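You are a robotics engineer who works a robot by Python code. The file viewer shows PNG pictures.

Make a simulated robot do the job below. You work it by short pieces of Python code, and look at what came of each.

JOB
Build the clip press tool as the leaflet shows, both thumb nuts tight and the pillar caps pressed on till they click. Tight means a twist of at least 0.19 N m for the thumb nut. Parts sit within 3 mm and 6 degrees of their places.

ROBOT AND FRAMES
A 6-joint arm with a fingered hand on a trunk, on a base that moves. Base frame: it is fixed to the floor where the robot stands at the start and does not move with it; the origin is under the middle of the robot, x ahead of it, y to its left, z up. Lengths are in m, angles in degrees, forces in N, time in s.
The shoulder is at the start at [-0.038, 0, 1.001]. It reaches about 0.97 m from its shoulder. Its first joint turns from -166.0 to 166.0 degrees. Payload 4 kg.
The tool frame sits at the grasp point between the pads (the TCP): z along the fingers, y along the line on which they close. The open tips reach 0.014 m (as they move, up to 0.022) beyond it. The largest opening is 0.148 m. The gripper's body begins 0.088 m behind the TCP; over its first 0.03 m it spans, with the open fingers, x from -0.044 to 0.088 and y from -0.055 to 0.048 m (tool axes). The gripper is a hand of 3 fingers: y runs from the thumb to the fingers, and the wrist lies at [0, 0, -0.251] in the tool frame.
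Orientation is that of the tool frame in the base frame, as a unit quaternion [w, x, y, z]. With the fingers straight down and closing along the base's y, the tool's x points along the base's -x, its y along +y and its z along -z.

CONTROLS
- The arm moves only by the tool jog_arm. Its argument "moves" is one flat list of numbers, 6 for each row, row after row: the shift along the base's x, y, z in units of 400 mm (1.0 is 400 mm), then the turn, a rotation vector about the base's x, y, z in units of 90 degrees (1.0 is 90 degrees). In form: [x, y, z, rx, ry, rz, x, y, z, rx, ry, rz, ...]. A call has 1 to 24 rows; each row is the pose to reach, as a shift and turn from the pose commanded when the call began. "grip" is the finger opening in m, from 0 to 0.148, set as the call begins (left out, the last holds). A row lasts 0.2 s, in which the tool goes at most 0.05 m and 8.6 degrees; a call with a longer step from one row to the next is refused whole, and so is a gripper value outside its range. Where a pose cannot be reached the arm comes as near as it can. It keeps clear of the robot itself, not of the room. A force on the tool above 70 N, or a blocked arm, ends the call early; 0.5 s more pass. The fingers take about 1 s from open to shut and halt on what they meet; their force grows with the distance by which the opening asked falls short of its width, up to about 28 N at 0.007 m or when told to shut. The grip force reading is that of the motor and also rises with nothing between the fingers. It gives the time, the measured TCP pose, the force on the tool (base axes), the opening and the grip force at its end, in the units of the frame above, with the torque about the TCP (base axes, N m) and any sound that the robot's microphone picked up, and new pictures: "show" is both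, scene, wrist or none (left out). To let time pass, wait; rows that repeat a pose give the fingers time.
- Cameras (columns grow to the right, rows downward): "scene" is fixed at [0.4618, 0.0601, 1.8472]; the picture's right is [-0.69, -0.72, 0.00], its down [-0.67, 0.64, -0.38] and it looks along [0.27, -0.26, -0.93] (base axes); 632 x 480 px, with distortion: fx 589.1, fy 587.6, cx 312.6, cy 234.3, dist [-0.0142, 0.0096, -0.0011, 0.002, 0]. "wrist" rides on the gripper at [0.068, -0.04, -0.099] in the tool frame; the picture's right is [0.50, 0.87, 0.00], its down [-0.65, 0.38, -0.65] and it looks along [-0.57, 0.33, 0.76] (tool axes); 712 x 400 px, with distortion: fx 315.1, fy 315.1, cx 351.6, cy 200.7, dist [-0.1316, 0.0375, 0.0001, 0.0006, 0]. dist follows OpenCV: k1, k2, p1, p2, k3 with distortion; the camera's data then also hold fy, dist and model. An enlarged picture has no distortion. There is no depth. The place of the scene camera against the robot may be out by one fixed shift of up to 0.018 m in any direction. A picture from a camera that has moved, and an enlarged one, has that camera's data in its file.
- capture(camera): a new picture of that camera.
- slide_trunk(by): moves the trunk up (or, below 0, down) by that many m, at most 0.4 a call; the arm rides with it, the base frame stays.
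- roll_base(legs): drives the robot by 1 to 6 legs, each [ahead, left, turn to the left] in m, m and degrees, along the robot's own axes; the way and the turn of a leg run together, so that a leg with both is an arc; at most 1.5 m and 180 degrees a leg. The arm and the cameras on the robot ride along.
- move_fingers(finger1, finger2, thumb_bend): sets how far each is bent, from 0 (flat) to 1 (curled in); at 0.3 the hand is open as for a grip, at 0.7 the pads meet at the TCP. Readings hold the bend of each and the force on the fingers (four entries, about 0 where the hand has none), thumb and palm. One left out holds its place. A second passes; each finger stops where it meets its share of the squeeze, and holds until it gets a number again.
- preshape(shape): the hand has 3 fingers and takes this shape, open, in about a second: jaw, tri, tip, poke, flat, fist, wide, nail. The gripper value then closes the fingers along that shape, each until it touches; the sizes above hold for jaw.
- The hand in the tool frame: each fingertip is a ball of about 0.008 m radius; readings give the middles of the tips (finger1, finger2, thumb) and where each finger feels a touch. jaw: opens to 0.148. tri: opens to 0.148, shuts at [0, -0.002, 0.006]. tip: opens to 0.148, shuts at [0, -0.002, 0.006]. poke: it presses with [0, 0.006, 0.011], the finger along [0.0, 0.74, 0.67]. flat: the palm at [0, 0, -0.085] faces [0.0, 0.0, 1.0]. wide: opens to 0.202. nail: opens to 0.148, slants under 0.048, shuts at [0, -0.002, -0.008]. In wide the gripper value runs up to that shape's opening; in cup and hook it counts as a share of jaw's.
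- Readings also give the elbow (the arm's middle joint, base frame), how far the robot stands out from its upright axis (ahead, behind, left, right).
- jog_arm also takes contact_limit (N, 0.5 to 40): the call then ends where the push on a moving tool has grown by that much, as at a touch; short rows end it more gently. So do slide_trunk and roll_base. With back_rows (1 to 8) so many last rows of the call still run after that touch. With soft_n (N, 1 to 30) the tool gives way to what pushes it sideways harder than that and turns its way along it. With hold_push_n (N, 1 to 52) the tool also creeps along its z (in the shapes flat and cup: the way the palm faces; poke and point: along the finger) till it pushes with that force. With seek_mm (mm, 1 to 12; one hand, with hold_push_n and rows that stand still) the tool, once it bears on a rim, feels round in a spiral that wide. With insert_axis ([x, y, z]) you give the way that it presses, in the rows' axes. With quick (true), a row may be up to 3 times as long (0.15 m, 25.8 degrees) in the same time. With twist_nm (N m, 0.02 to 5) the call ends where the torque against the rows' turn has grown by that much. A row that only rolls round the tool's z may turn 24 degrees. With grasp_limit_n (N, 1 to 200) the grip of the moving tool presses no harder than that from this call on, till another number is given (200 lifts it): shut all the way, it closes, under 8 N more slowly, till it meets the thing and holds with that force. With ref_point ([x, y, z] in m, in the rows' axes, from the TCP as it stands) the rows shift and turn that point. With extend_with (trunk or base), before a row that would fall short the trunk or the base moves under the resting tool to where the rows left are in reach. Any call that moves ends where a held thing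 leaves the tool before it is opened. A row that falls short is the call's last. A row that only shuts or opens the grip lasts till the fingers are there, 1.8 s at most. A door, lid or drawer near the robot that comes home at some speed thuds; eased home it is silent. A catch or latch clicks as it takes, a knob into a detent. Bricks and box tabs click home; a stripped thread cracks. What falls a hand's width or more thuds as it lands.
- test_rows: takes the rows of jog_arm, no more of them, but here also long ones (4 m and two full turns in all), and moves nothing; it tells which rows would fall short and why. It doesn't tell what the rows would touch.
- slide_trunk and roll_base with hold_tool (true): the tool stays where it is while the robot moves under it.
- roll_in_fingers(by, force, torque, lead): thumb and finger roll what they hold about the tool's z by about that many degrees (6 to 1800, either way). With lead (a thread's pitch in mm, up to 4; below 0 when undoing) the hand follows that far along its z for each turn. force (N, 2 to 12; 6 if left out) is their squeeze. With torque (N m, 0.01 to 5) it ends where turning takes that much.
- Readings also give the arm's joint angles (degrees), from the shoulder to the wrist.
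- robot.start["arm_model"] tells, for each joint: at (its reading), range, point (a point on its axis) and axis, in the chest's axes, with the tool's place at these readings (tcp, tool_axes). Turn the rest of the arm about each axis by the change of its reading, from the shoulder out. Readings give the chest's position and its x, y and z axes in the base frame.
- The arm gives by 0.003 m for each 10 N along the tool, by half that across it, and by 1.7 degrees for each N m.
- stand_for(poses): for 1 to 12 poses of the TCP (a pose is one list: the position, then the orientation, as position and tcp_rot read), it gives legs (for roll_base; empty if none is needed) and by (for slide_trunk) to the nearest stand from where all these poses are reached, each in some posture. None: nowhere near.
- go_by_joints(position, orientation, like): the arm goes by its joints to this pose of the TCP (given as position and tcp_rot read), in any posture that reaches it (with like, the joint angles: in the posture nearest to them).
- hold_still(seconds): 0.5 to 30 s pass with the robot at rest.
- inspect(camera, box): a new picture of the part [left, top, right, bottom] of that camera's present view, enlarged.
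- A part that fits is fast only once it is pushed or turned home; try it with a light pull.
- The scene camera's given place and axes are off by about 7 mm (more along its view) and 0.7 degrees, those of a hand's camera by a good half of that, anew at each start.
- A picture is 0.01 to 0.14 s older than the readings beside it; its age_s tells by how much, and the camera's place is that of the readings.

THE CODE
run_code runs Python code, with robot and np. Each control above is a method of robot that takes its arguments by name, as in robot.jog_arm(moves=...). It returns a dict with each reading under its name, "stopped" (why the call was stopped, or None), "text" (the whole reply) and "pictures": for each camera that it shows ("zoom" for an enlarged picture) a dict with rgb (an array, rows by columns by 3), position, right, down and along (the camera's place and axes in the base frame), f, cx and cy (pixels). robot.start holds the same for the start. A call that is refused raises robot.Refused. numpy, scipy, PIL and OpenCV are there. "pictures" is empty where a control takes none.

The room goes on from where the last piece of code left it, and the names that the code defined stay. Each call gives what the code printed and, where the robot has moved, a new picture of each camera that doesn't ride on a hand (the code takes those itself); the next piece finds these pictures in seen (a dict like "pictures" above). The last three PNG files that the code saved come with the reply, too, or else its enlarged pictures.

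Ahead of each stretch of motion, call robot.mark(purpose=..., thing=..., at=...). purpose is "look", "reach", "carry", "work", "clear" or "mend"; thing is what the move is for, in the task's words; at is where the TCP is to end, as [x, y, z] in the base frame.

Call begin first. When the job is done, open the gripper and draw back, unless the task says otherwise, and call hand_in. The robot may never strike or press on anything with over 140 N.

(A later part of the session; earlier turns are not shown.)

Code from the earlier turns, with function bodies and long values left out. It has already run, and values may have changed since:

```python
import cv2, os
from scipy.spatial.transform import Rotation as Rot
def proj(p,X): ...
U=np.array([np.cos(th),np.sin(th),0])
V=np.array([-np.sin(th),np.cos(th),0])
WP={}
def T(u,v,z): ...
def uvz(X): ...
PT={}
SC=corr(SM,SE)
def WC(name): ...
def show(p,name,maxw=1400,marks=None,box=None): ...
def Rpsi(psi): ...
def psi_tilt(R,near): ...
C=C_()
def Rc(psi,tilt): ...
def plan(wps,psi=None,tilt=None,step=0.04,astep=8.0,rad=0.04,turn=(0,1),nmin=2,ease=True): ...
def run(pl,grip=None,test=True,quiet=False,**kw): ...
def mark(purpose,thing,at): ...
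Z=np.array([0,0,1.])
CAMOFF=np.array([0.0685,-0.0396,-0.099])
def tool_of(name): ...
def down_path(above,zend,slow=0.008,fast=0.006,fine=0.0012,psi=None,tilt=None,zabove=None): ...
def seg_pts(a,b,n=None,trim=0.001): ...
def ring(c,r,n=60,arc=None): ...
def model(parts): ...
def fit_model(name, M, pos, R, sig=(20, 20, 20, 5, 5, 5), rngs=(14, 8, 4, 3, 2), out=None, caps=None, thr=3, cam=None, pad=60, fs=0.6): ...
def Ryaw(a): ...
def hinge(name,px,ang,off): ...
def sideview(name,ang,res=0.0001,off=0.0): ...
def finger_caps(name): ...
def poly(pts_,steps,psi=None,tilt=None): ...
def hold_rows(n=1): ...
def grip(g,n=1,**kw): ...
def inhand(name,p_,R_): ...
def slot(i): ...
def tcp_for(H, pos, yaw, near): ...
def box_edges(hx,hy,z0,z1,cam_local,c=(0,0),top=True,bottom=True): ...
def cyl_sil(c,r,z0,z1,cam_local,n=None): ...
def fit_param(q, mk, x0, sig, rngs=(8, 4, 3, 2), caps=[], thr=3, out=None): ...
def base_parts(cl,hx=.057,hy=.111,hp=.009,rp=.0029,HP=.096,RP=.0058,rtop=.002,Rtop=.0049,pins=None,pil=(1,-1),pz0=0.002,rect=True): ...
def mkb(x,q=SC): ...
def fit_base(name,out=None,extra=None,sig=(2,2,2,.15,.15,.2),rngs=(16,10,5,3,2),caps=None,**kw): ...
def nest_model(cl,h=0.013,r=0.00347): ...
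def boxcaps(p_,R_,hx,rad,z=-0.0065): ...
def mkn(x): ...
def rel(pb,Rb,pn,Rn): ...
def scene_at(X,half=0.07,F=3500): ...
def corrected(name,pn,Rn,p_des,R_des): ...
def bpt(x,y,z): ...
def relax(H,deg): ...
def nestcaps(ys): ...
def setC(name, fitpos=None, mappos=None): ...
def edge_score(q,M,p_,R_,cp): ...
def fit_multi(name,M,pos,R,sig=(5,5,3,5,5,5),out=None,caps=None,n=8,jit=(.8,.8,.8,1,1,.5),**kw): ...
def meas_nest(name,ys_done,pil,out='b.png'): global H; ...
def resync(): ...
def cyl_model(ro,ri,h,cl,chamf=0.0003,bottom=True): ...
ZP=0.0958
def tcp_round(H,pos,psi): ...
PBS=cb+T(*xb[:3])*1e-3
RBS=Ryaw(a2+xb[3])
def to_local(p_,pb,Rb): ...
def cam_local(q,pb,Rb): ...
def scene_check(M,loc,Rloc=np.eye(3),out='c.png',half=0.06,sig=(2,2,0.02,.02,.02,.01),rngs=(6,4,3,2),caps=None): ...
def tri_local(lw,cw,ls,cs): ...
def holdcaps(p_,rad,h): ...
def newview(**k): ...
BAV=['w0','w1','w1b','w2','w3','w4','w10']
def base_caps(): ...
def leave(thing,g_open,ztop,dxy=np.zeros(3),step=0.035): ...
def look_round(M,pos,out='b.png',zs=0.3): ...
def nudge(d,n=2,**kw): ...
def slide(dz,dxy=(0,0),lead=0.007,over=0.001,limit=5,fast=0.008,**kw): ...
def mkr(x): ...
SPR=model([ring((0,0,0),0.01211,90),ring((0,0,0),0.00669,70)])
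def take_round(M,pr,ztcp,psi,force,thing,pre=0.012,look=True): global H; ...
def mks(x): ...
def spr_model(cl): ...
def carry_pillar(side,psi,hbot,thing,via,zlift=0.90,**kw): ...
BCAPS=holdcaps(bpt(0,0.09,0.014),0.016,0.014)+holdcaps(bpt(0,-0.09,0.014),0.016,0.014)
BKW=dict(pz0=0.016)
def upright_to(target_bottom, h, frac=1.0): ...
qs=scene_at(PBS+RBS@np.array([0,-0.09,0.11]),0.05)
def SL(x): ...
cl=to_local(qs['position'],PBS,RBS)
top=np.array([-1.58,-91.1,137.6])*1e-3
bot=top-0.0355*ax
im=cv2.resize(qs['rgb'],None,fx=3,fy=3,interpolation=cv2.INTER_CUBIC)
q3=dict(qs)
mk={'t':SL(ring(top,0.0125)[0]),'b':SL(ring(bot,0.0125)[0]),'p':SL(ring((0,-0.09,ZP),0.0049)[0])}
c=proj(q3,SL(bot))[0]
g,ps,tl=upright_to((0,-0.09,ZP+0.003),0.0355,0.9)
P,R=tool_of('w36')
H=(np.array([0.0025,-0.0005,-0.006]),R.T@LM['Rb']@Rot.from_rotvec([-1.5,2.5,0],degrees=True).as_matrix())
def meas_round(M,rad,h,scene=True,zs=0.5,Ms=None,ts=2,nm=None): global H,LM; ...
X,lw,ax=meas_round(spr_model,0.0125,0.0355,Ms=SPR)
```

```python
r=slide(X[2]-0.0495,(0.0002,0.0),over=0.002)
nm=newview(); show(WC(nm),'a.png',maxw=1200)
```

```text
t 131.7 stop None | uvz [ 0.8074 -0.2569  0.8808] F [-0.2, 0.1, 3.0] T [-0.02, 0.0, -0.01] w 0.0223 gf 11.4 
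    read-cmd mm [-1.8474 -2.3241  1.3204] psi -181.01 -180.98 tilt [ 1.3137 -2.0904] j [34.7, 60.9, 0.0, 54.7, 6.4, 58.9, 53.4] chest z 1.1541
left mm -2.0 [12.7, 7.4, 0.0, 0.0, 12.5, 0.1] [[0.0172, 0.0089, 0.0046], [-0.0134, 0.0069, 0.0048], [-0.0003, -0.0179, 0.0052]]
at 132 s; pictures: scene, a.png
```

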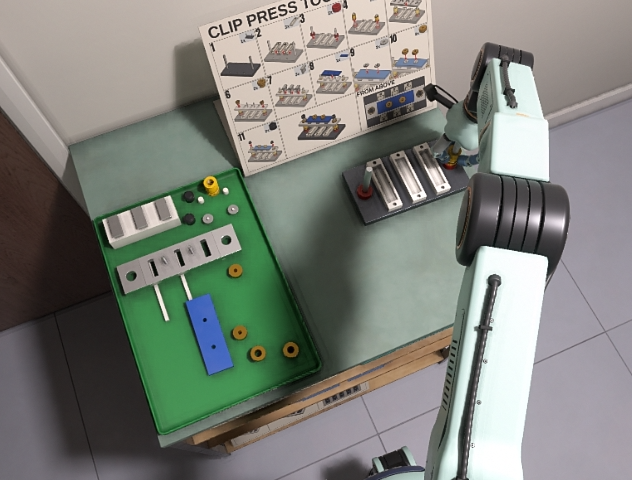

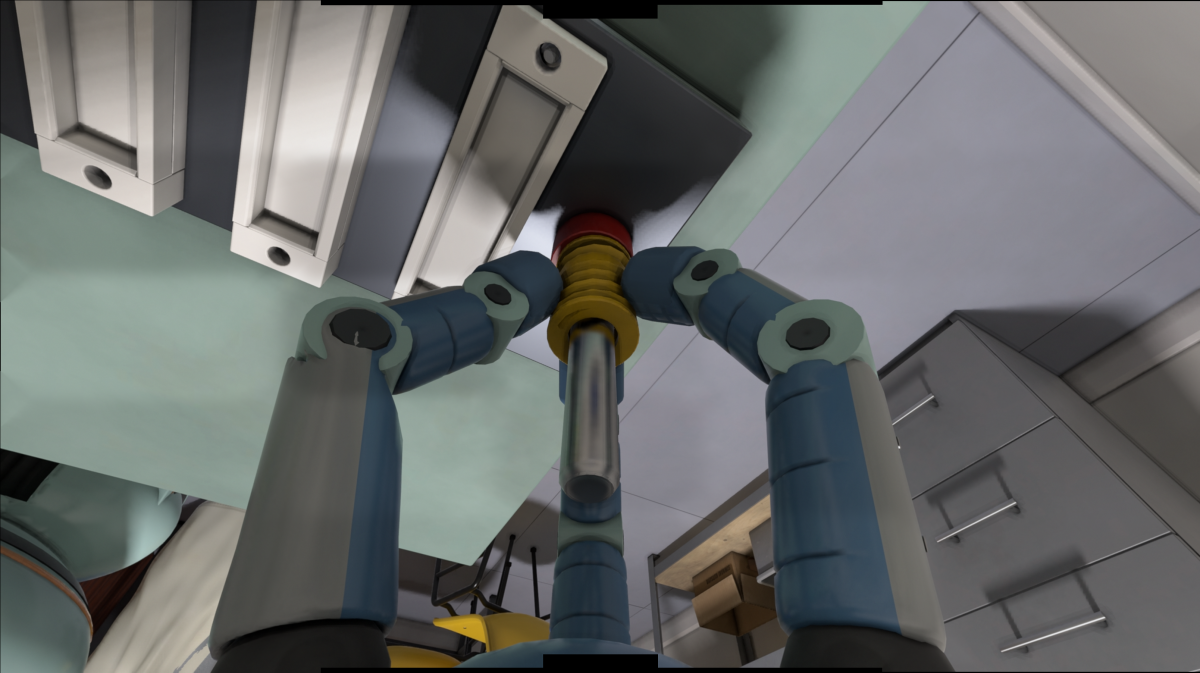

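```python
leave('near spring',0.037,0.962)
g=PT['spr1'].copy(); g[2]=0.885
mark('reach','far spring',g)
pl=plan([T(0.86,0.12,0.966),np.r_[g[:2],0.925],g+0.003*Z],-180,rad=[0.08,0.035],turn=(0,0.9),step=0.042); pl+=[(g+0.001*Z,-180,C.tilt),(g,-180,C.tilt)]
r=run(pl)
pr,nm=look_round(SPR,PT['spr1'])
show(WC(nm),'a.png',maxw=1400)
```

```text
t 134.2 stop None | uvz [ 0.808  -0.2563  0.9617] F [-0.4, 0.8, 0.6] T [0.0, 0.0, 0.01] w 0.0374 gf 0.1 
    read-cmd mm [ 0.6324  0.5745 -0.3   ] psi -181.03 -181.01 tilt [ 0.0206 -0.1128] j [34.4, 55.3, 0.0, 52.2, 3.6, 67.8, 55.6] chest z 1.154
t 137.8 stop None | uvz [0.937  0.1902 0.8816] F [0.7, 0.1, 0.1] T [0.03, 0.0, 0.01] w 0.0374 gf 0.1 
    read-cmd mm [-0.0993  0.2585 -3.4   ] psi -180.09 -180 tilt [-0.043   0.2251] j [-5.7, 65.0, 0.0, 43.7, -0.7, 65.7, 96.2] chest z 1.1541
score 0.86 fit w39 uvz [0.9374 0.1897 0.8606] dx [ 0.01  0.    0.01 -0.   -0.01  0.  ] sd [0.14 0.09 0.23 0.1  0.1  0.01] n 152 med 0.26 inl 0.84
in hand mm [ 0.532   2.2088 21.518 ] axis z in tool [0.0508 0.0477] yaw -21.93
setC [0.9369 0.1919 0.8822] was off mm [-0.1928  1.9641 -2.8461] psi -180.23 tilt [-0.0483  0.0779]
at 138 s; pictures: scene, b.png, a.png
```

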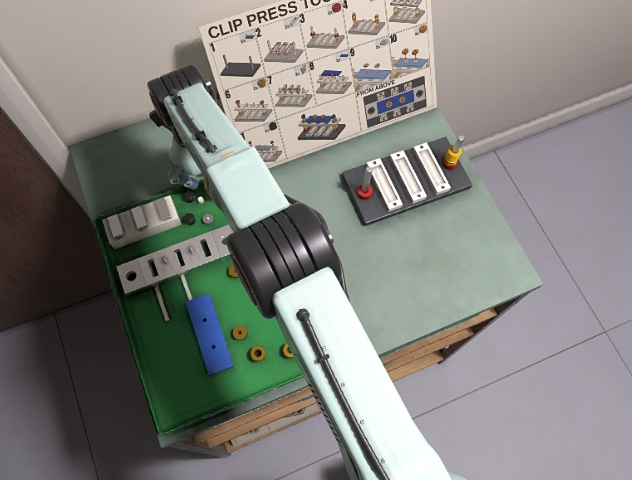

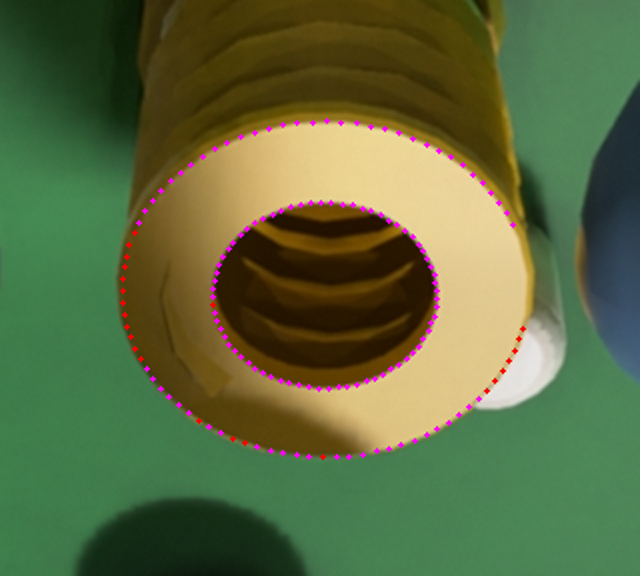

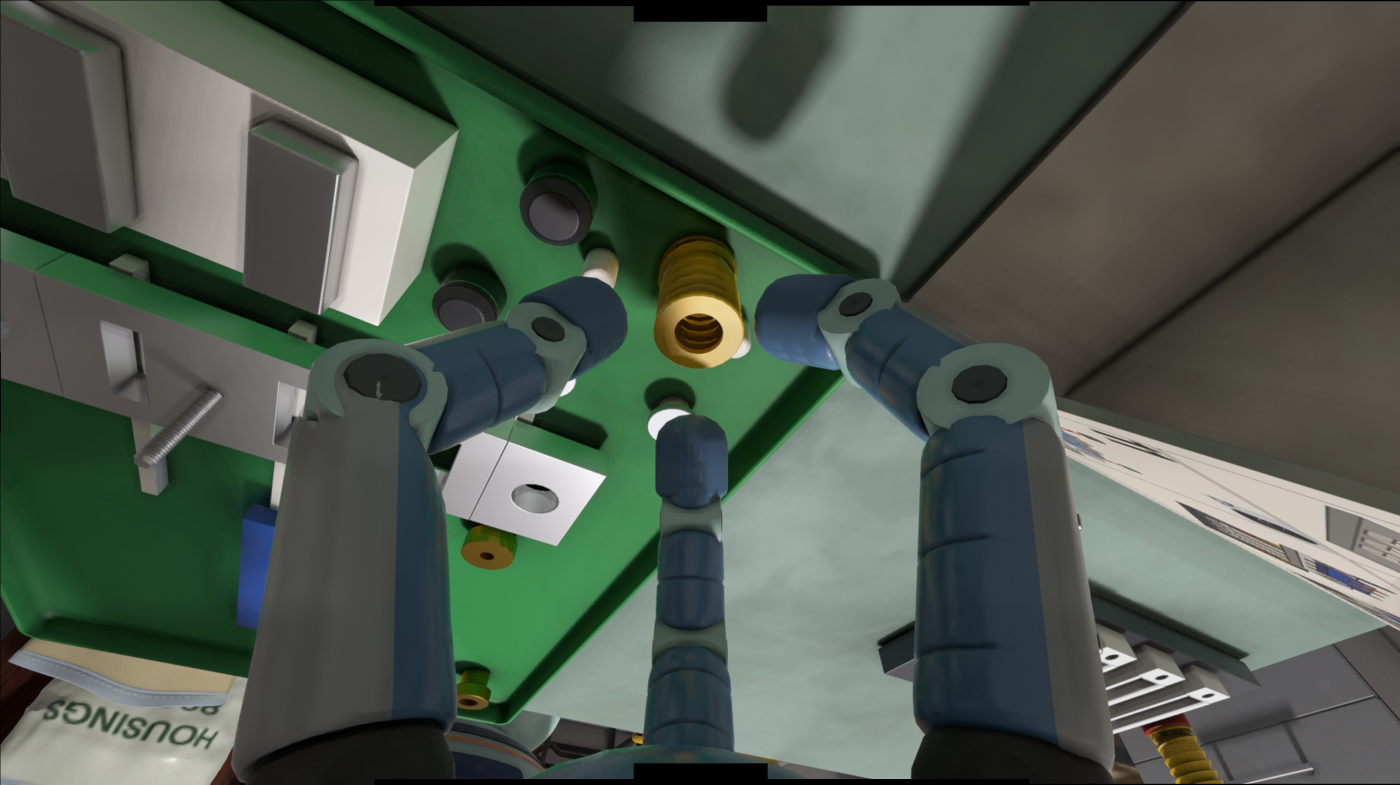

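```python
BAV.append(nm); KEEP39=nm
r=take_round(SPR,pr,pr[2]-0.004,-180,12,'far spring',pre=0.02)
assert not r['stopped']
g=tcp_round(H,bpt(0,0.09,ZP+0.006+0.0355),-181); mark('carry','far spring to the left pillar',g)
u_,v_,z_=uvz(g); p0_=uvz(C.p)
pl=plan([T(p0_[0],p0_[1],0.915),T(0.86,0.10,z_+0.012),T(u_,v_,z_+0.012),g+0.003*Z],-181,rad=[0.035,0.07,0.012],step=0.038)+[(g+0.001*Z,-181,C.tilt),(g,-181,C.tilt)]
r=run(pl); print(r['fingertips'],r['finger forces'])
BCAPS+=holdcaps(bpt(0,-0.09,0.05),0.015,0.03)+holdcaps(bpt(0,-0.09,0.036),0.015,0.03)
X,lw,ax=meas_round(spr_model,0.0125,0.0355,Ms=SPR)
```

```text
t 139.4 stop None | uvz [0.9396 0.1889 0.8567] F [0.4, 0.8, -0.3] T [-0.01, 0.01, -0.03] w 0.0374 gf 0.1 
    read-cmd mm [ 2.216  -0.7791  0.0614] psi -180.09 -180.0 tilt [-0.0215  0.1126] j [-5.5, 67.9, 0.0, 41.9, -0.7, 64.6, 96.1] chest z 1.154
t 140.8 stop None | uvz [0.9396 0.189  0.8566] F [-0.2, 0.1, -0.8] T [-0.01, -0.03, 0.04] w 0.0216 gf 8.6 
    tips [[0.015, 0.0088, 0.0052], [-0.0164, 0.0088, 0.0065], [0.0004, -0.017, 0.0051]] ff [6.8, 6.9, 0.0, 0.0, 7.2] touch [[0.0107, 0.0057, 0.0056], [-0.0109, 0.0062, 0.0058], [-0.0002, -0.0109, 0.0049]]
score 0.89 fit w40 uvz [0.9375 0.19   0.8622] dx [ 0.08  0.05  0.11 -0.01 -0.13  0.  ] sd [0.35 0.21 0.47 0.45 0.45 0.01] n 145 med 0.29 inl 0.89
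in hand mm [ 0.1316  0.4958 -4.4092] axis z in tool [-1.1675 -0.2328] yaw -21.87
t 143.7 stop None | uvz [ 0.8161 -0.0753  0.9708] F [0.9, 0.3, -0.8] T [-0.01, 0.03, -0.01] w 0.0204 gf 8.5 
    read-cmd mm [ 2.6782 -1.2732  0.0092] psi -180.56 -181 tilt [-0.1127 -0.021 ] j [19.4, 40.7, 0.0, 78.2, 2.2, 55.6, 70.3] chest z 1.1541
[[0.015, 0.0088, 0.0052], [-0.0172, 0.009, 0.0053], [-0.0003, -0.0166, 0.0056]] [6.9, 7.6, 0.0, 0.0, 7.2, 0.0]
score 0.88 fit w41 uvz [ 0.8157 -0.0752  0.975 ] dx [ 0.05  0.04  0.06 -0.03  0.03 -0.  ] sd [0.14 0.09 0.17 0.17 0.15 0.01] n 200 med 0.28 inl 0.93
fit w41 uvz [ 0.8125 -0.1648  0.8373] dx [ 0.91 -0.29 -0.6  -0.02  0.01 -0.05] sd [0.07 0.07 0.25 0.08 0.11 0.04] n 190 med 0.2 inl 0.85
fit S uvz [ 0.8141 -0.0747  0.9769] dx [-1.88  0.15  0.   -0.   -0.   -0.  ] sd [0.09 0.09 0.02 0.02 0.02 0.01] n 160 med 0.45 inl 0.71
wrist [  1.2   89.6  137.69] scene [ -0.69  89.71 137.69] tri [  0.08  89.08 136.17] miss 0.26
in hand mm [ 0.1848  0.3131 -4.0463] axis z in tool [-0.2194 -0.9175] yaw -21.87
>> top [  0.08  89.08 136.17] axis deg [-0.38  0.99] bottom [  0.32  88.47 100.67] tips centre [-1.1  1.2] tri in hand [-0.9  0.8 -2.5]
at 144 s; pictures: scene, a.png, b.png, c.png
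```

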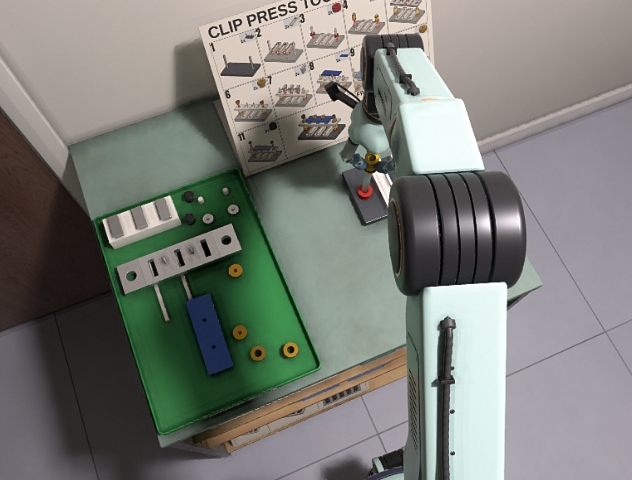

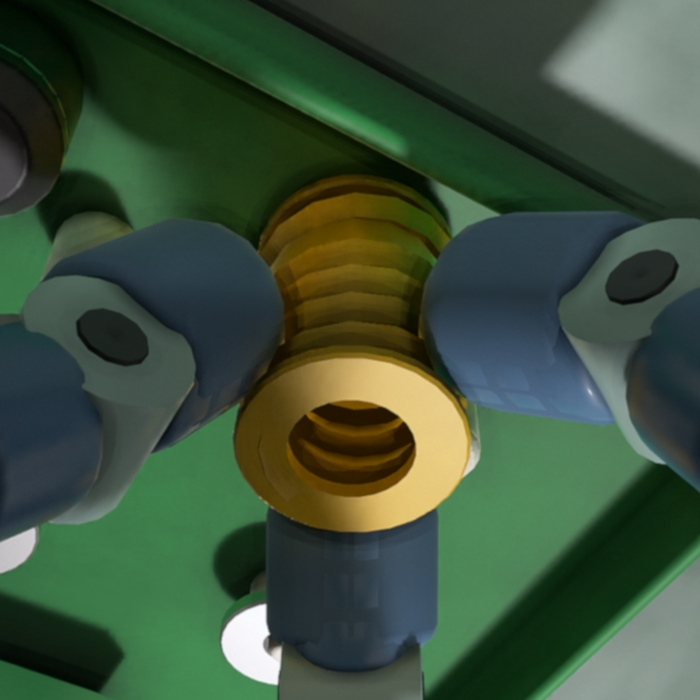

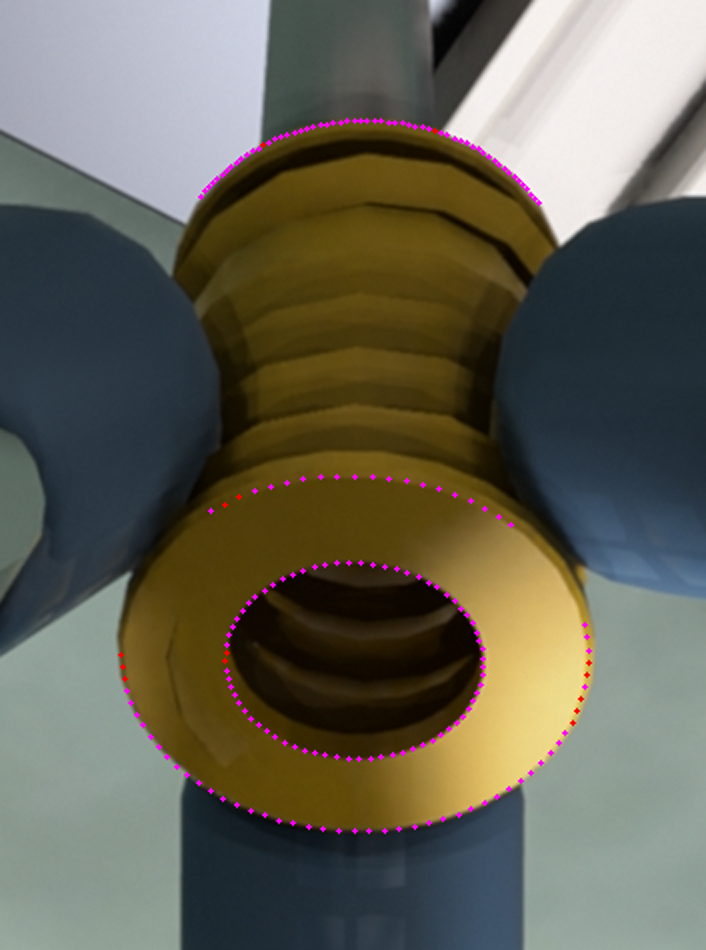

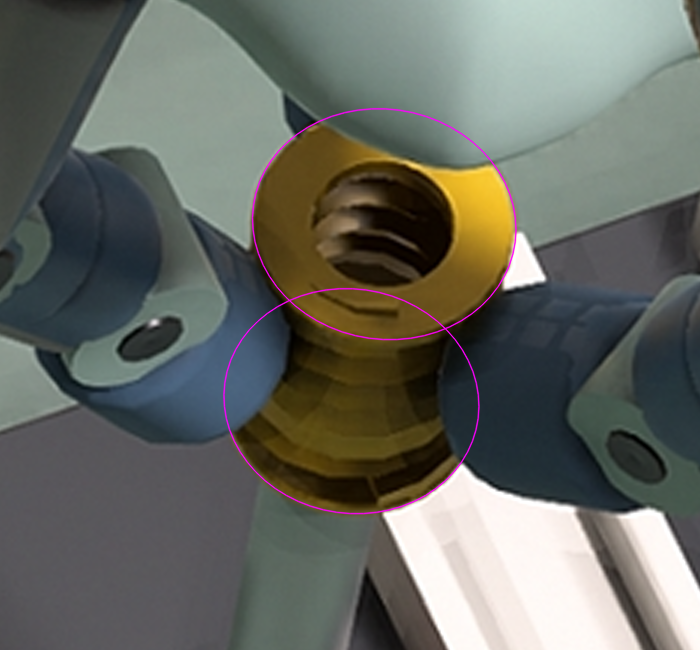

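```python
g,ps,tl=upright_to((0,0.0898,ZP+0.0028),0.0355,0.8); print(uvz(g-C.p)*1000)
mark('carry','far spring onto the left pillar',g-0.085*Z)
r=run(plan([g],ps,tl,nmin=2,ease=False))
X,lw,ax=meas_round(spr_model,0.0125,0.0355,Ms=SPR)
e=np.array([0,0.09])-(X-0.0355*ax)[:2]
if np.linalg.norm(e)<0.0016:
    r=slide(X[2]-0.0495,e*0.8,over=0.002)
nm=newview(); show(WC(nm),'a.png',maxw=1000)
```

```text
[-0.124   0.8787 -2.0602]
t 144.4 stop None | uvz [ 0.8159 -0.0745  0.9691] F [0.1, -0.4, 0.7] T [0.02, -0.01, 0.0] w 0.0201 gf 8.6 
    read-cmd mm [ 2.5992 -1.3716  0.3694] psi -181.14 -181.0 tilt [0.4511 0.0818] j [19.5, 41.2, 0.0, 77.7, 2.8, 56.1, 70.2] chest z 1.1541
score 0.86 fit w42 uvz [ 0.8146 -0.0759  0.9726] dx [0.01 0.   0.01 0.01 0.01 0.  ] sd [0.14 0.08 0.17 0.17 0.16 0.01] n 201 med 0.32 inl 0.88
fit w42 uvz [ 0.8115 -0.1655  0.8376] dx [-0.13 -1.   -0.32 -0.03  0.   -0.05] sd [0.07 0.07 0.24 0.08 0.11 0.04] n 180 med 0.16 inl 0.9
fit S uvz [ 0.8143 -0.075   0.9743] dx [-1.62 -0.17  0.   -0.   -0.   -0.  ] sd [0.09 0.09 0.02 0.02 0.02 0.01] n 160 med 0.42 inl 0.71
wrist [  1.13  89.62 135.06] scene [ -0.49  89.41 135.06] tri [  0.13  89.03 133.75] miss 0.07
in hand mm [ 0.0342  0.6165 -3.9932] axis z in tool [-0.7567 -0.4734] yaw -21.87
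>> top [  0.13  89.03 133.75] axis deg [-0.6 -0.1] bottom [ 0.51 89.09 98.26] tips centre [-0.6  0.9] tri in hand [-1.   1.2 -2.7]
t 149.5 stop None | uvz [ 0.8151 -0.0737  0.8834] F [0.5, 0.5, 4.3] T [-0.01, -0.02, -0.03] w 0.0211 gf 11.6 
    read-cmd mm [ 2.2474 -1.3256  0.9227] psi -181.14 -181.0 tilt [ 0.4715 -0.031 ] j [19.2, 48.5, 0.0, 79.0, 3.1, 47.4, 70.1] chest z 1.1541
left mm -2.0 [10.5, 10.8, 0.0, 0.0, 10.2, 0.0] [[0.015, 0.0088, 0.0052], [-0.0158, 0.0093, 0.0053], [0.0001, -0.016, 0.0058]]
at 150 s; pictures: scene, b.png, c.png, a.png
```

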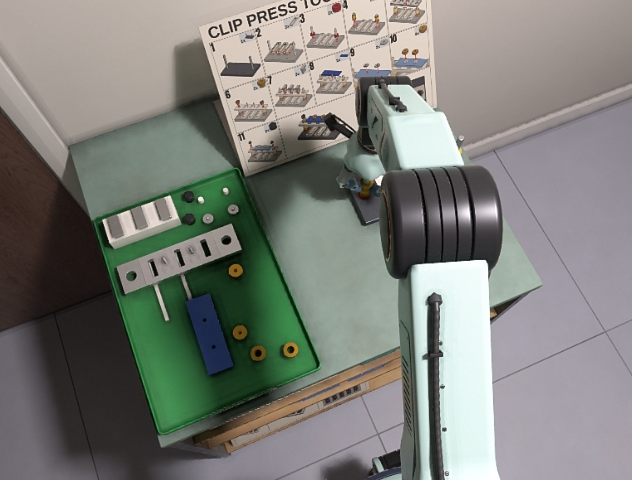

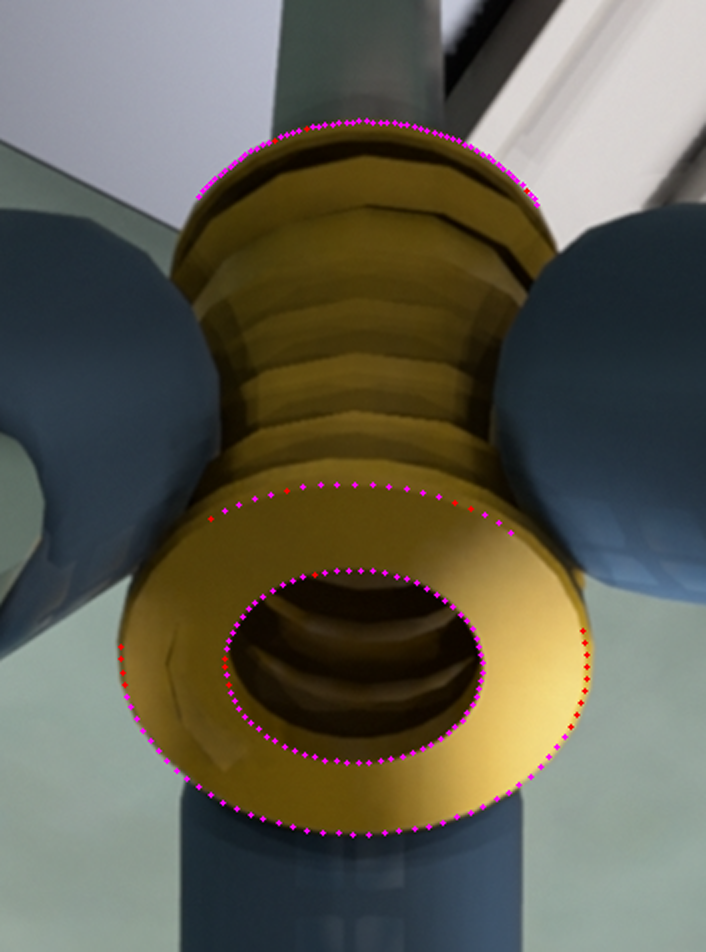

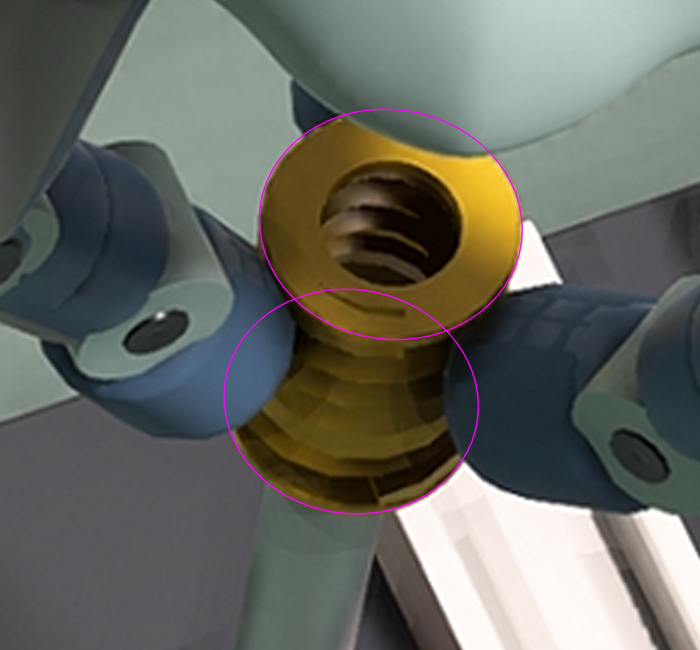

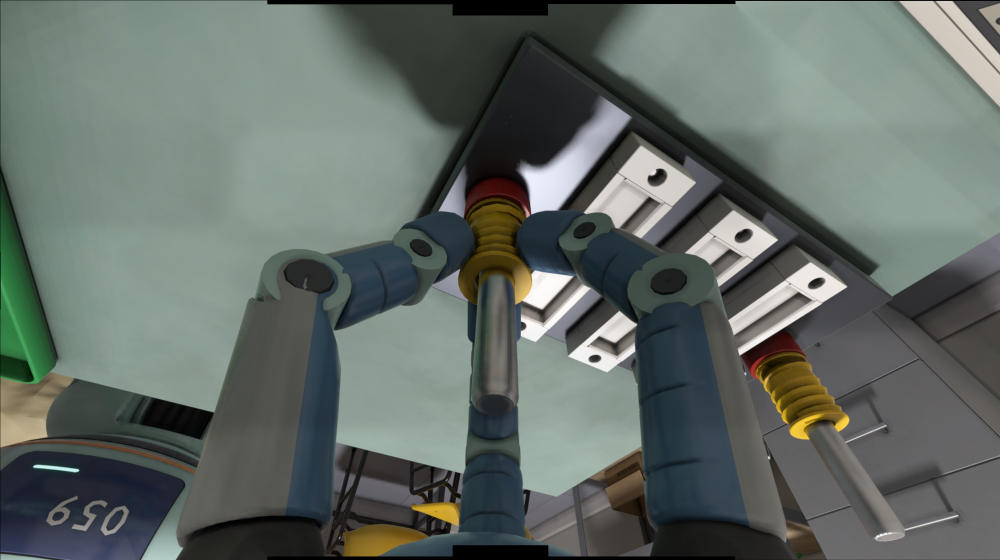

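```python
cP=(PT['plL']+PT['plR'])/2; d=PT['plL']-PT['plR']; aP=np.degrees(np.arctan2(d@V,d@U))-90; print(uvz(cP),aP)
def plate_parts(cl,hx=.028,hy=.11,rh=.0095,sx=.0175,sy=.0055,hs=.0275,h=.012,sides=True,slots=(-.05,0,.05),studs=True,holes=True):
    parts=[seg_pts(a,b,n) for a,b,n in [((hx,hy,0),(-hx,hy,0),30),((-hx,hy,0),(-hx,-hy,0),120),((-hx,-hy,0),(hx,-hy,0),30),((hx,-hy,0),(hx,hy,0),120)]]
    if sides:
        s_=1 if cl[0]>0 else -1
        if abs(cl[0])>hx+0.006: parts.append(seg_pts((s_*hx,hy,-h),(s_*hx,-hy,-h),100))
    for y in slots: parts+=[seg_pts(a,b,n) for a,b,n in [((sx,y+sy,0),(-sx,y+sy,0),25),((-sx,y+sy,0),(-sx,y-sy,0),8),((-sx,y-sy,0),(sx,y-sy,0),25),((sx,y-sy,0),(sx,y+sy,0),8)]]
    for s_ in (1,-1):
        if holes: parts.append(ring((0,s_*.09,0),rh,60))
        parts.append(seg_pts((-hx,s_*.07,0),(hx,s_*.07,0),25))
        if studs: parts.append(ring((0,s_*.025,hs),0.0022,20))
    return parts
def mkp(x):
    p_=cP+T(x[0],x[1],0)*1e-3; R_=Ryaw(aP+x[2]); M=model(plate_parts(R_.T@(SC['position']-p_),*(x[3:]*1e-3))); return p_+M[0]@R_.T,M[1]@R_.T
xp=fit_param(SC,mkp,[0,0,0,28,110,9.5,17.5,5.5,27.5,12],[.5,.5,.3,1,1,.5,1,.5,1,1],out='c.png')
PD=dict(zip(['hx','hy','rh','sx','sy','hs','h'],xp[3:]*1e-3))
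leave('far spring',0.037,0.962)
psP=-90+aP; Rm=Rpsi(psP).as_matrix(); g=cP+0.0126*Rm[:,1]; g[2]=0.885
mark('reach','punch plate',g)
pl=plan([T(0.825,0.12,0.965),np.r_[g[:2],0.94],g+0.003*Z],psP,rad=[0.08,0.04],turn=(0,0.88),step=0.042); pl+=[(g+0.001*Z,psP,C.tilt),(g,psP,C.tilt)]
r=run(pl,grip=0.086); print(r['fingertips'])
nm=newview(); RP_=Ryaw(aP)
pp,Rp=fit_multi(nm,model(plate_parts(RP_.T@(WC(nm)['position']-cP),**PD)),cP,RP_,sig=(3,3,2,.15,.15,.5),out='b.png',jit=(1,1,1,0,0,0),n=6); inhand(nm,pp,Rp)
show(WC(nm),'a.png',maxw=1400)
```

```text
[0.8213 0.2905 0.8441] 0.25781852293324903
param [ -0.03   0.02   0.04  27.92 109.86   9.43  17.44   5.41  28.36  11.44] sd [0.03 0.03 0.02 0.04 0.06 0.05 0.08 0.05 0.8  0.28] med 0.2 inl 0.91
t 151.9 stop None | uvz [ 0.8124 -0.073   0.9608] F [-0.2, -0.3, 0.3] T [-0.02, 0.02, -0.01] w 0.0395 gf 0.0 
    read-cmd mm [-2.7656  0.7291 -1.2   ] psi -181.14 -181.14 tilt [ 0.4715 -0.031 ] j [19.4, 41.2, 0.0, 78.9, 2.8, 54.8, 70.3] chest z 1.1541
t 155.4 stop None | uvz [0.8326 0.2917 0.883 ] F [-0.2, -0.3, -0.7] T [0.01, -0.04, 0.0] w 0.0848 gf 0.1 
    read-cmd mm [-1.2378  1.1506 -2.    ] psi -89.33 -89.74 tilt [-0.1267  0.2228] j [-16.1, 49.9, 0.0, 75.9, -2.1, 49.1, 17.0] chest z 1.1541
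[[0.0446, 0.0258, 0.0059], [-0.0439, 0.0248, 0.007], [0.0, -0.0498, 0.006]]
score 0.72 fit w44 uvz [0.821  0.2903 0.843 ] dx [-0.    0.01  0.04  0.01  0.05  0.01] sd [0.03 0.05 0.1  0.05 0.11 0.03] n 566 med 0.53 inl 0.7
in hand mm [ -1.2857 -10.3344  40.629 ] axis z in tool [-0.1061 -0.2145] yaw 90.31
at 155 s; pictures: scene, c.png, b.png, a.png
```

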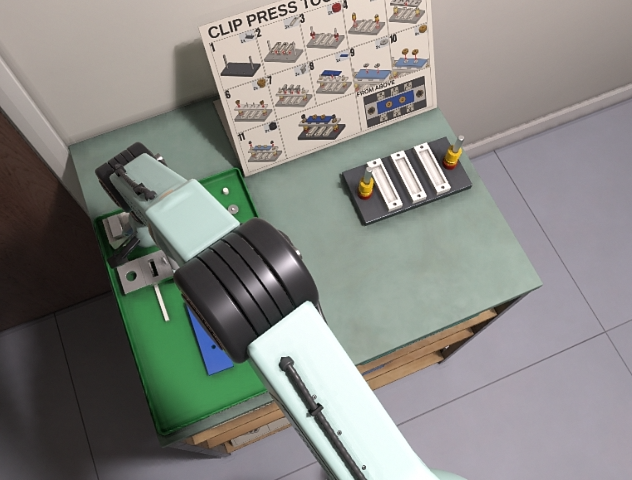

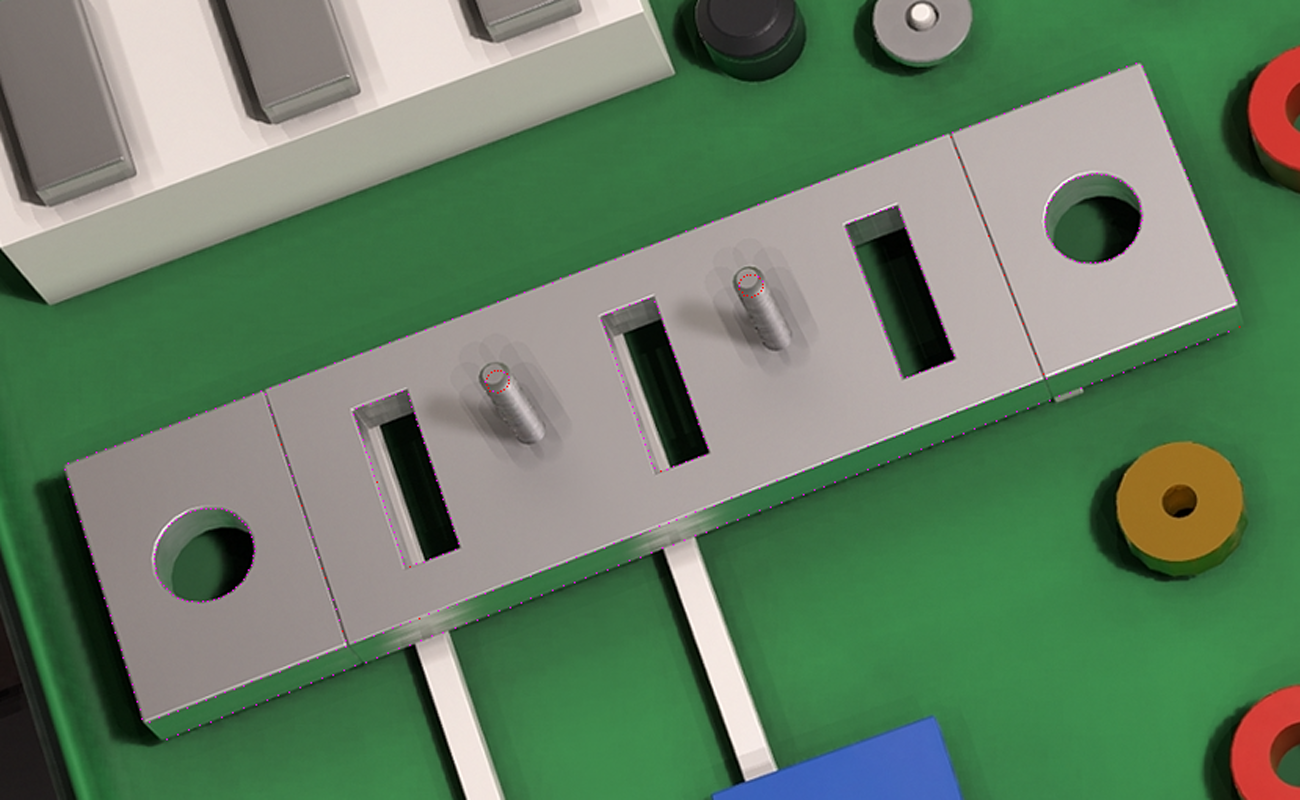

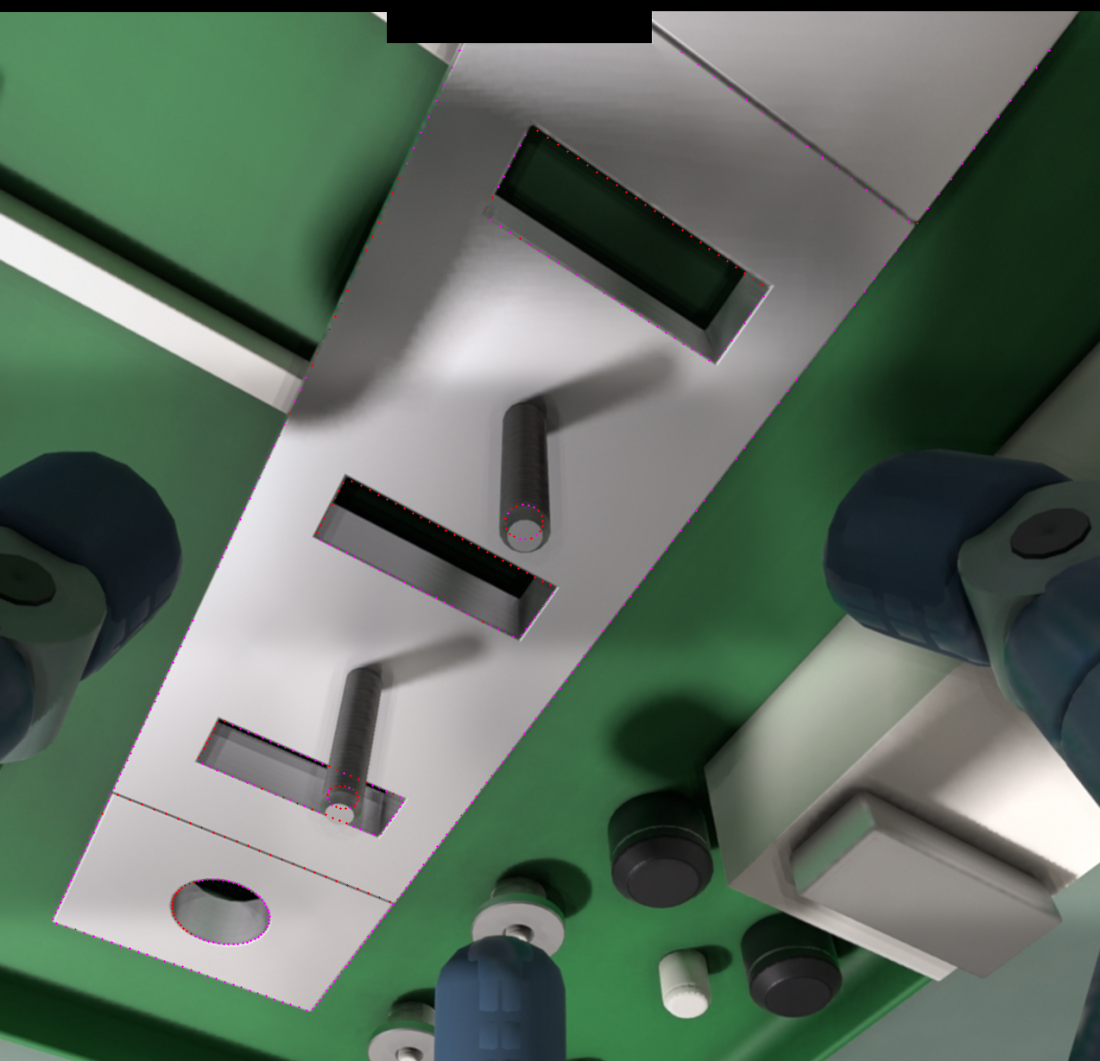

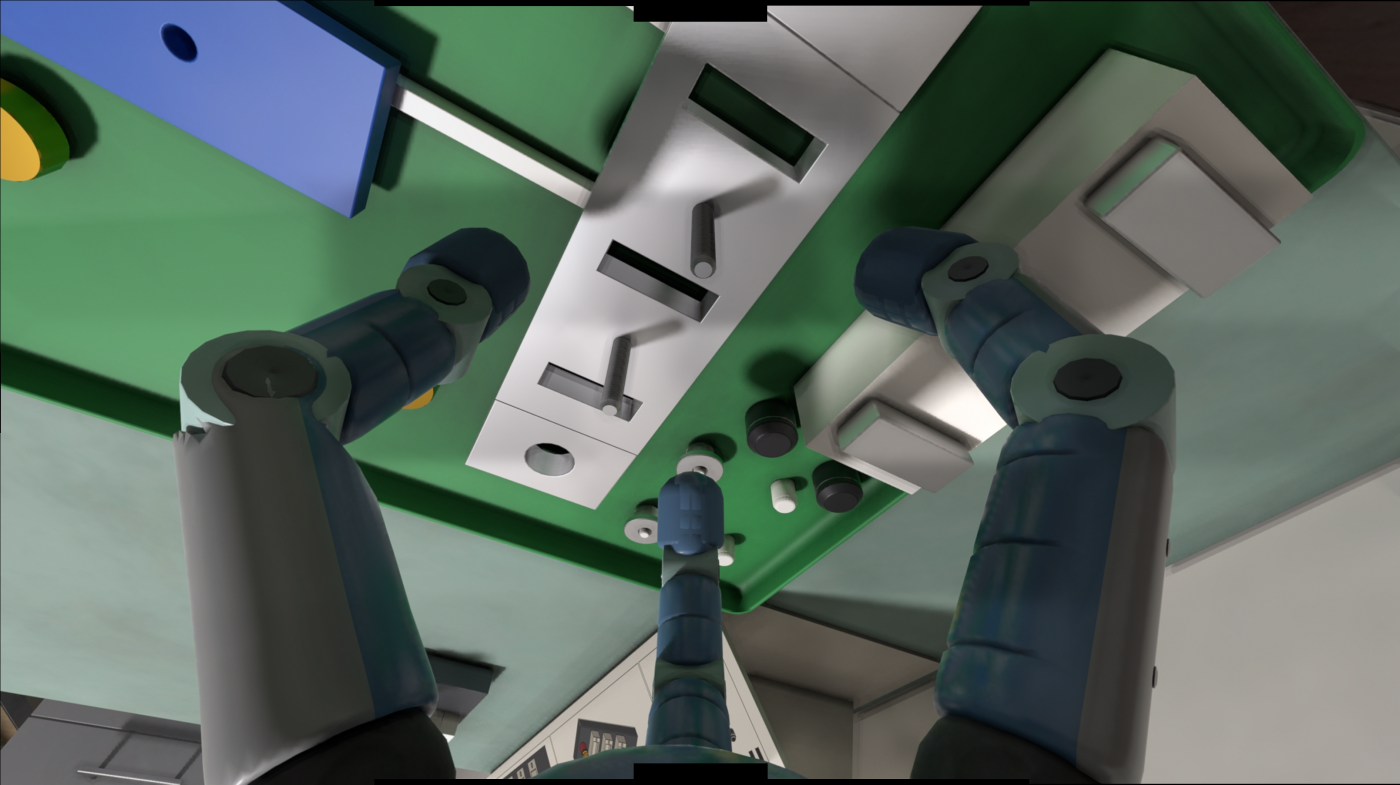

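```python
BAV.append(nm); KEEP44=nm; PD['hs']=0.030; PD['h']=0.0117
setC(nm,pp,cP); g=cP+0.0132*Rm[:,1]-0.001*V; g[2]=cP[2]+0.0006
mark('reach','punch plate',g)
r=run(down_path(g+0.028*Z,g[2],slow=0.006,fast=0.007,fine=0.003,psi=psP,tilt=np.zeros(3)),contact_limit=3,grip=0.090)
if not r['stopped']: r=grip(0.0,n=2,grasp_limit_n=24)
nm=newview()
def plate_model(cl,**k): return model(plate_parts(cl,**{**PD,**k}))
pp,Rp=fit_multi(nm,plate_model(RP_.T@(WC(nm)['position']-cP)),cP,RP_,sig=(3,3,2,3,3,2),out='b.png',jit=(1.5,1,1,.5,1,.5),n=12); H=inhand(nm,pp,Rp)
```

```text
setC [0.8318 0.292  0.8846] was off mm [-2.061   1.4131 -0.3513] psi -89.32 tilt [-0.1074  0.2669]
t 157.5 stop None | uvz [0.8358 0.2895 0.8447] F [0.7, -0.1, 0.2] T [0.01, 0.01, -0.01] w 0.089 gf 0.2 
    read-cmd mm [ 1.3335 -0.1417  0.0214] psi -89.9 -89.74 tilt [-0.0919  0.4775] j [-15.7, 54.2, 0.0, 74.6, -2.2, 46.1, 17.2] chest z 1.154
t 159.0 stop None | uvz [0.8358 0.2893 0.8447] F [0.9, -0.3, -0.2] T [0.01, 0.0, -0.01] w 0.0708 gf 24.2 
    tips [[0.0338, 0.0212, 0.0056], [-0.0314, 0.0202, 0.0049], [-0.0002, -0.0473, 0.0062]] ff [3.2, 3.9, 0.1, 0.0, 6.4] touch [[0.0338, 0.0149, 0.0046], [-0.0314, 0.0144, 0.0052], [0.0003, -0.042, 0.0051]]
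score 0.68 fit w45 uvz [0.8217 0.2905 0.8427] dx [-0.   -0.01 -0.03 -0.01 -0.08 -0.  ] sd [0.02 0.03 0.06 0.04 0.12 0.02] n 501 med 0.63 inl 0.64
in hand mm [  1.8737 -13.3745   1.0643] axis z in tool [-0.0054 -0.2774] yaw 90.24
at 159 s; pictures: scene, b.png
```

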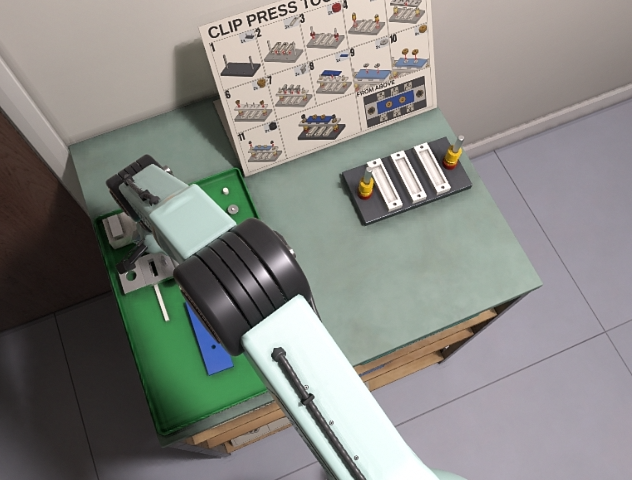

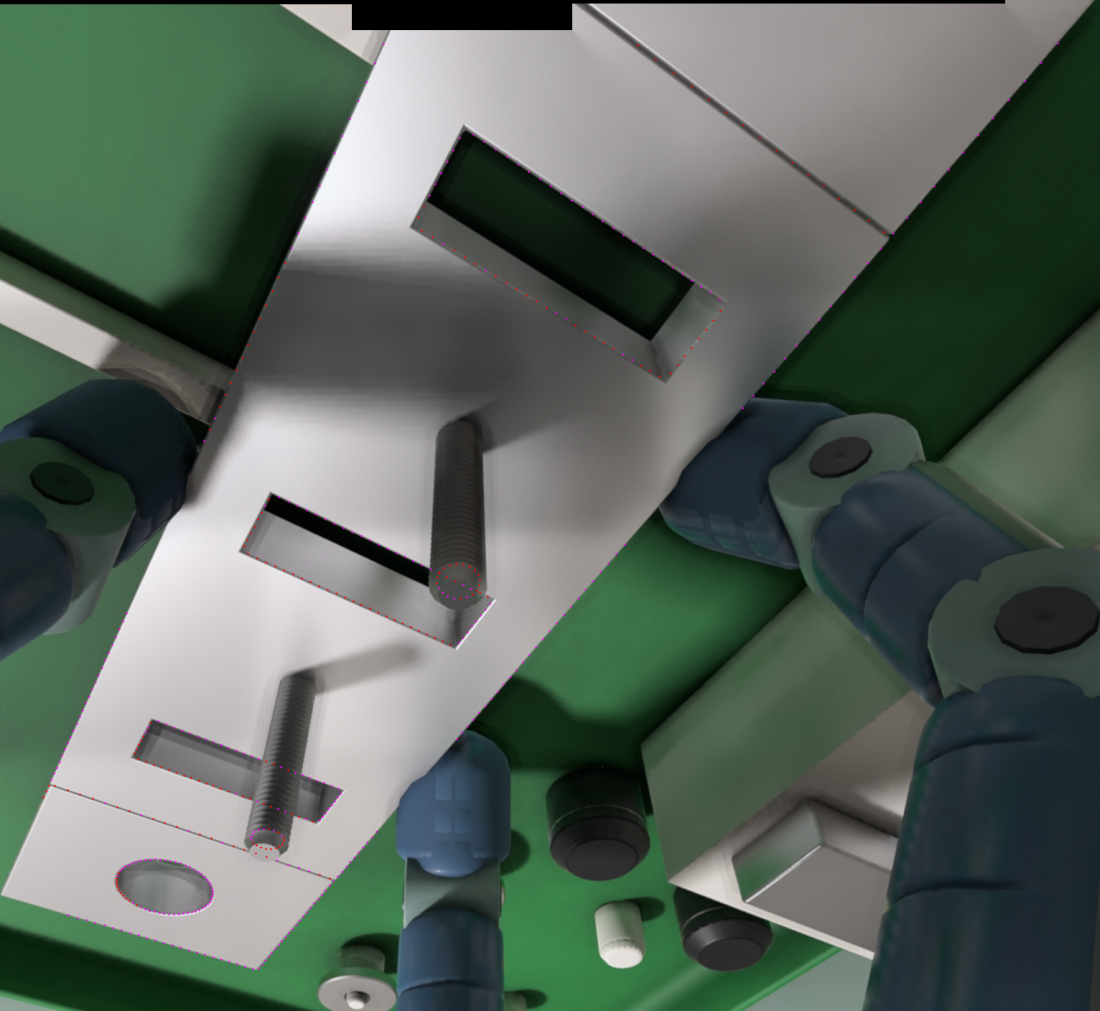

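```python
g=C.p+0.03*Z
mark('carry','punch plate',g)
pl=hold_rows(3)+[(C.p+z*Z,C.psi,C.tilt) for z in (0.001,0.004,0.010,0.019,0.027,0.03)]
r=run(pl,grip=0.0); print(r['fingertips'],r['finger forces'],r.get('touch'))
nm=newview(); P,R=tool_of(nm)
pp,Rp=fit_multi(nm,plate_model(H[1].T@(CAMOFF-H[0]),studs=False),P+R@H[0],R@H[1],sig=(3,3,3,4,4,2),out='b.png',jit=(1.5,1,1,1,2,.5),n=15); H=inhand(nm,pp,Rp)
```

```text
t 161.2 stop None | uvz [0.8363 0.289  0.8743] F [0.0, 0.5, -4.0] T [-0.03, -0.06, -0.03] w 0.063 gf 23.8 
    read-cmd mm [ 1.8341 -0.5883 -0.3786] psi -89.9 -89.74 tilt [-0.2877 -0.2204] j [-15.9, 50.8, 0.0, 75.9, -2.6, 47.7, 17.7] chest z 1.1541
[[0.0182, 0.0145, 0.0015], [-0.016, 0.0164, 0.0026], [0.0, -0.0501, 0.0059]] [15.6, 17.0, 0.0, 0.0, 32.7, 0.0] [[0.0178, 0.0102, 0.0039], [-0.0169, 0.0111, 0.0037], [-0.0007, -0.0463, 0.0056]]
score 0.72 fit w46 uvz [0.8176 0.293  0.8725] dx [-0.01 -0.02 -0.03  0.01 -0.18  0.01] sd [0.02 0.03 0.07 0.04 0.16 0.02] n 438 med 0.47 inl 0.68
in hand mm [  2.748  -17.6463   1.3544] axis z in tool [ 1.0695 -1.2209] yaw 88.86
at 161 s; pictures: scene, b.png
```

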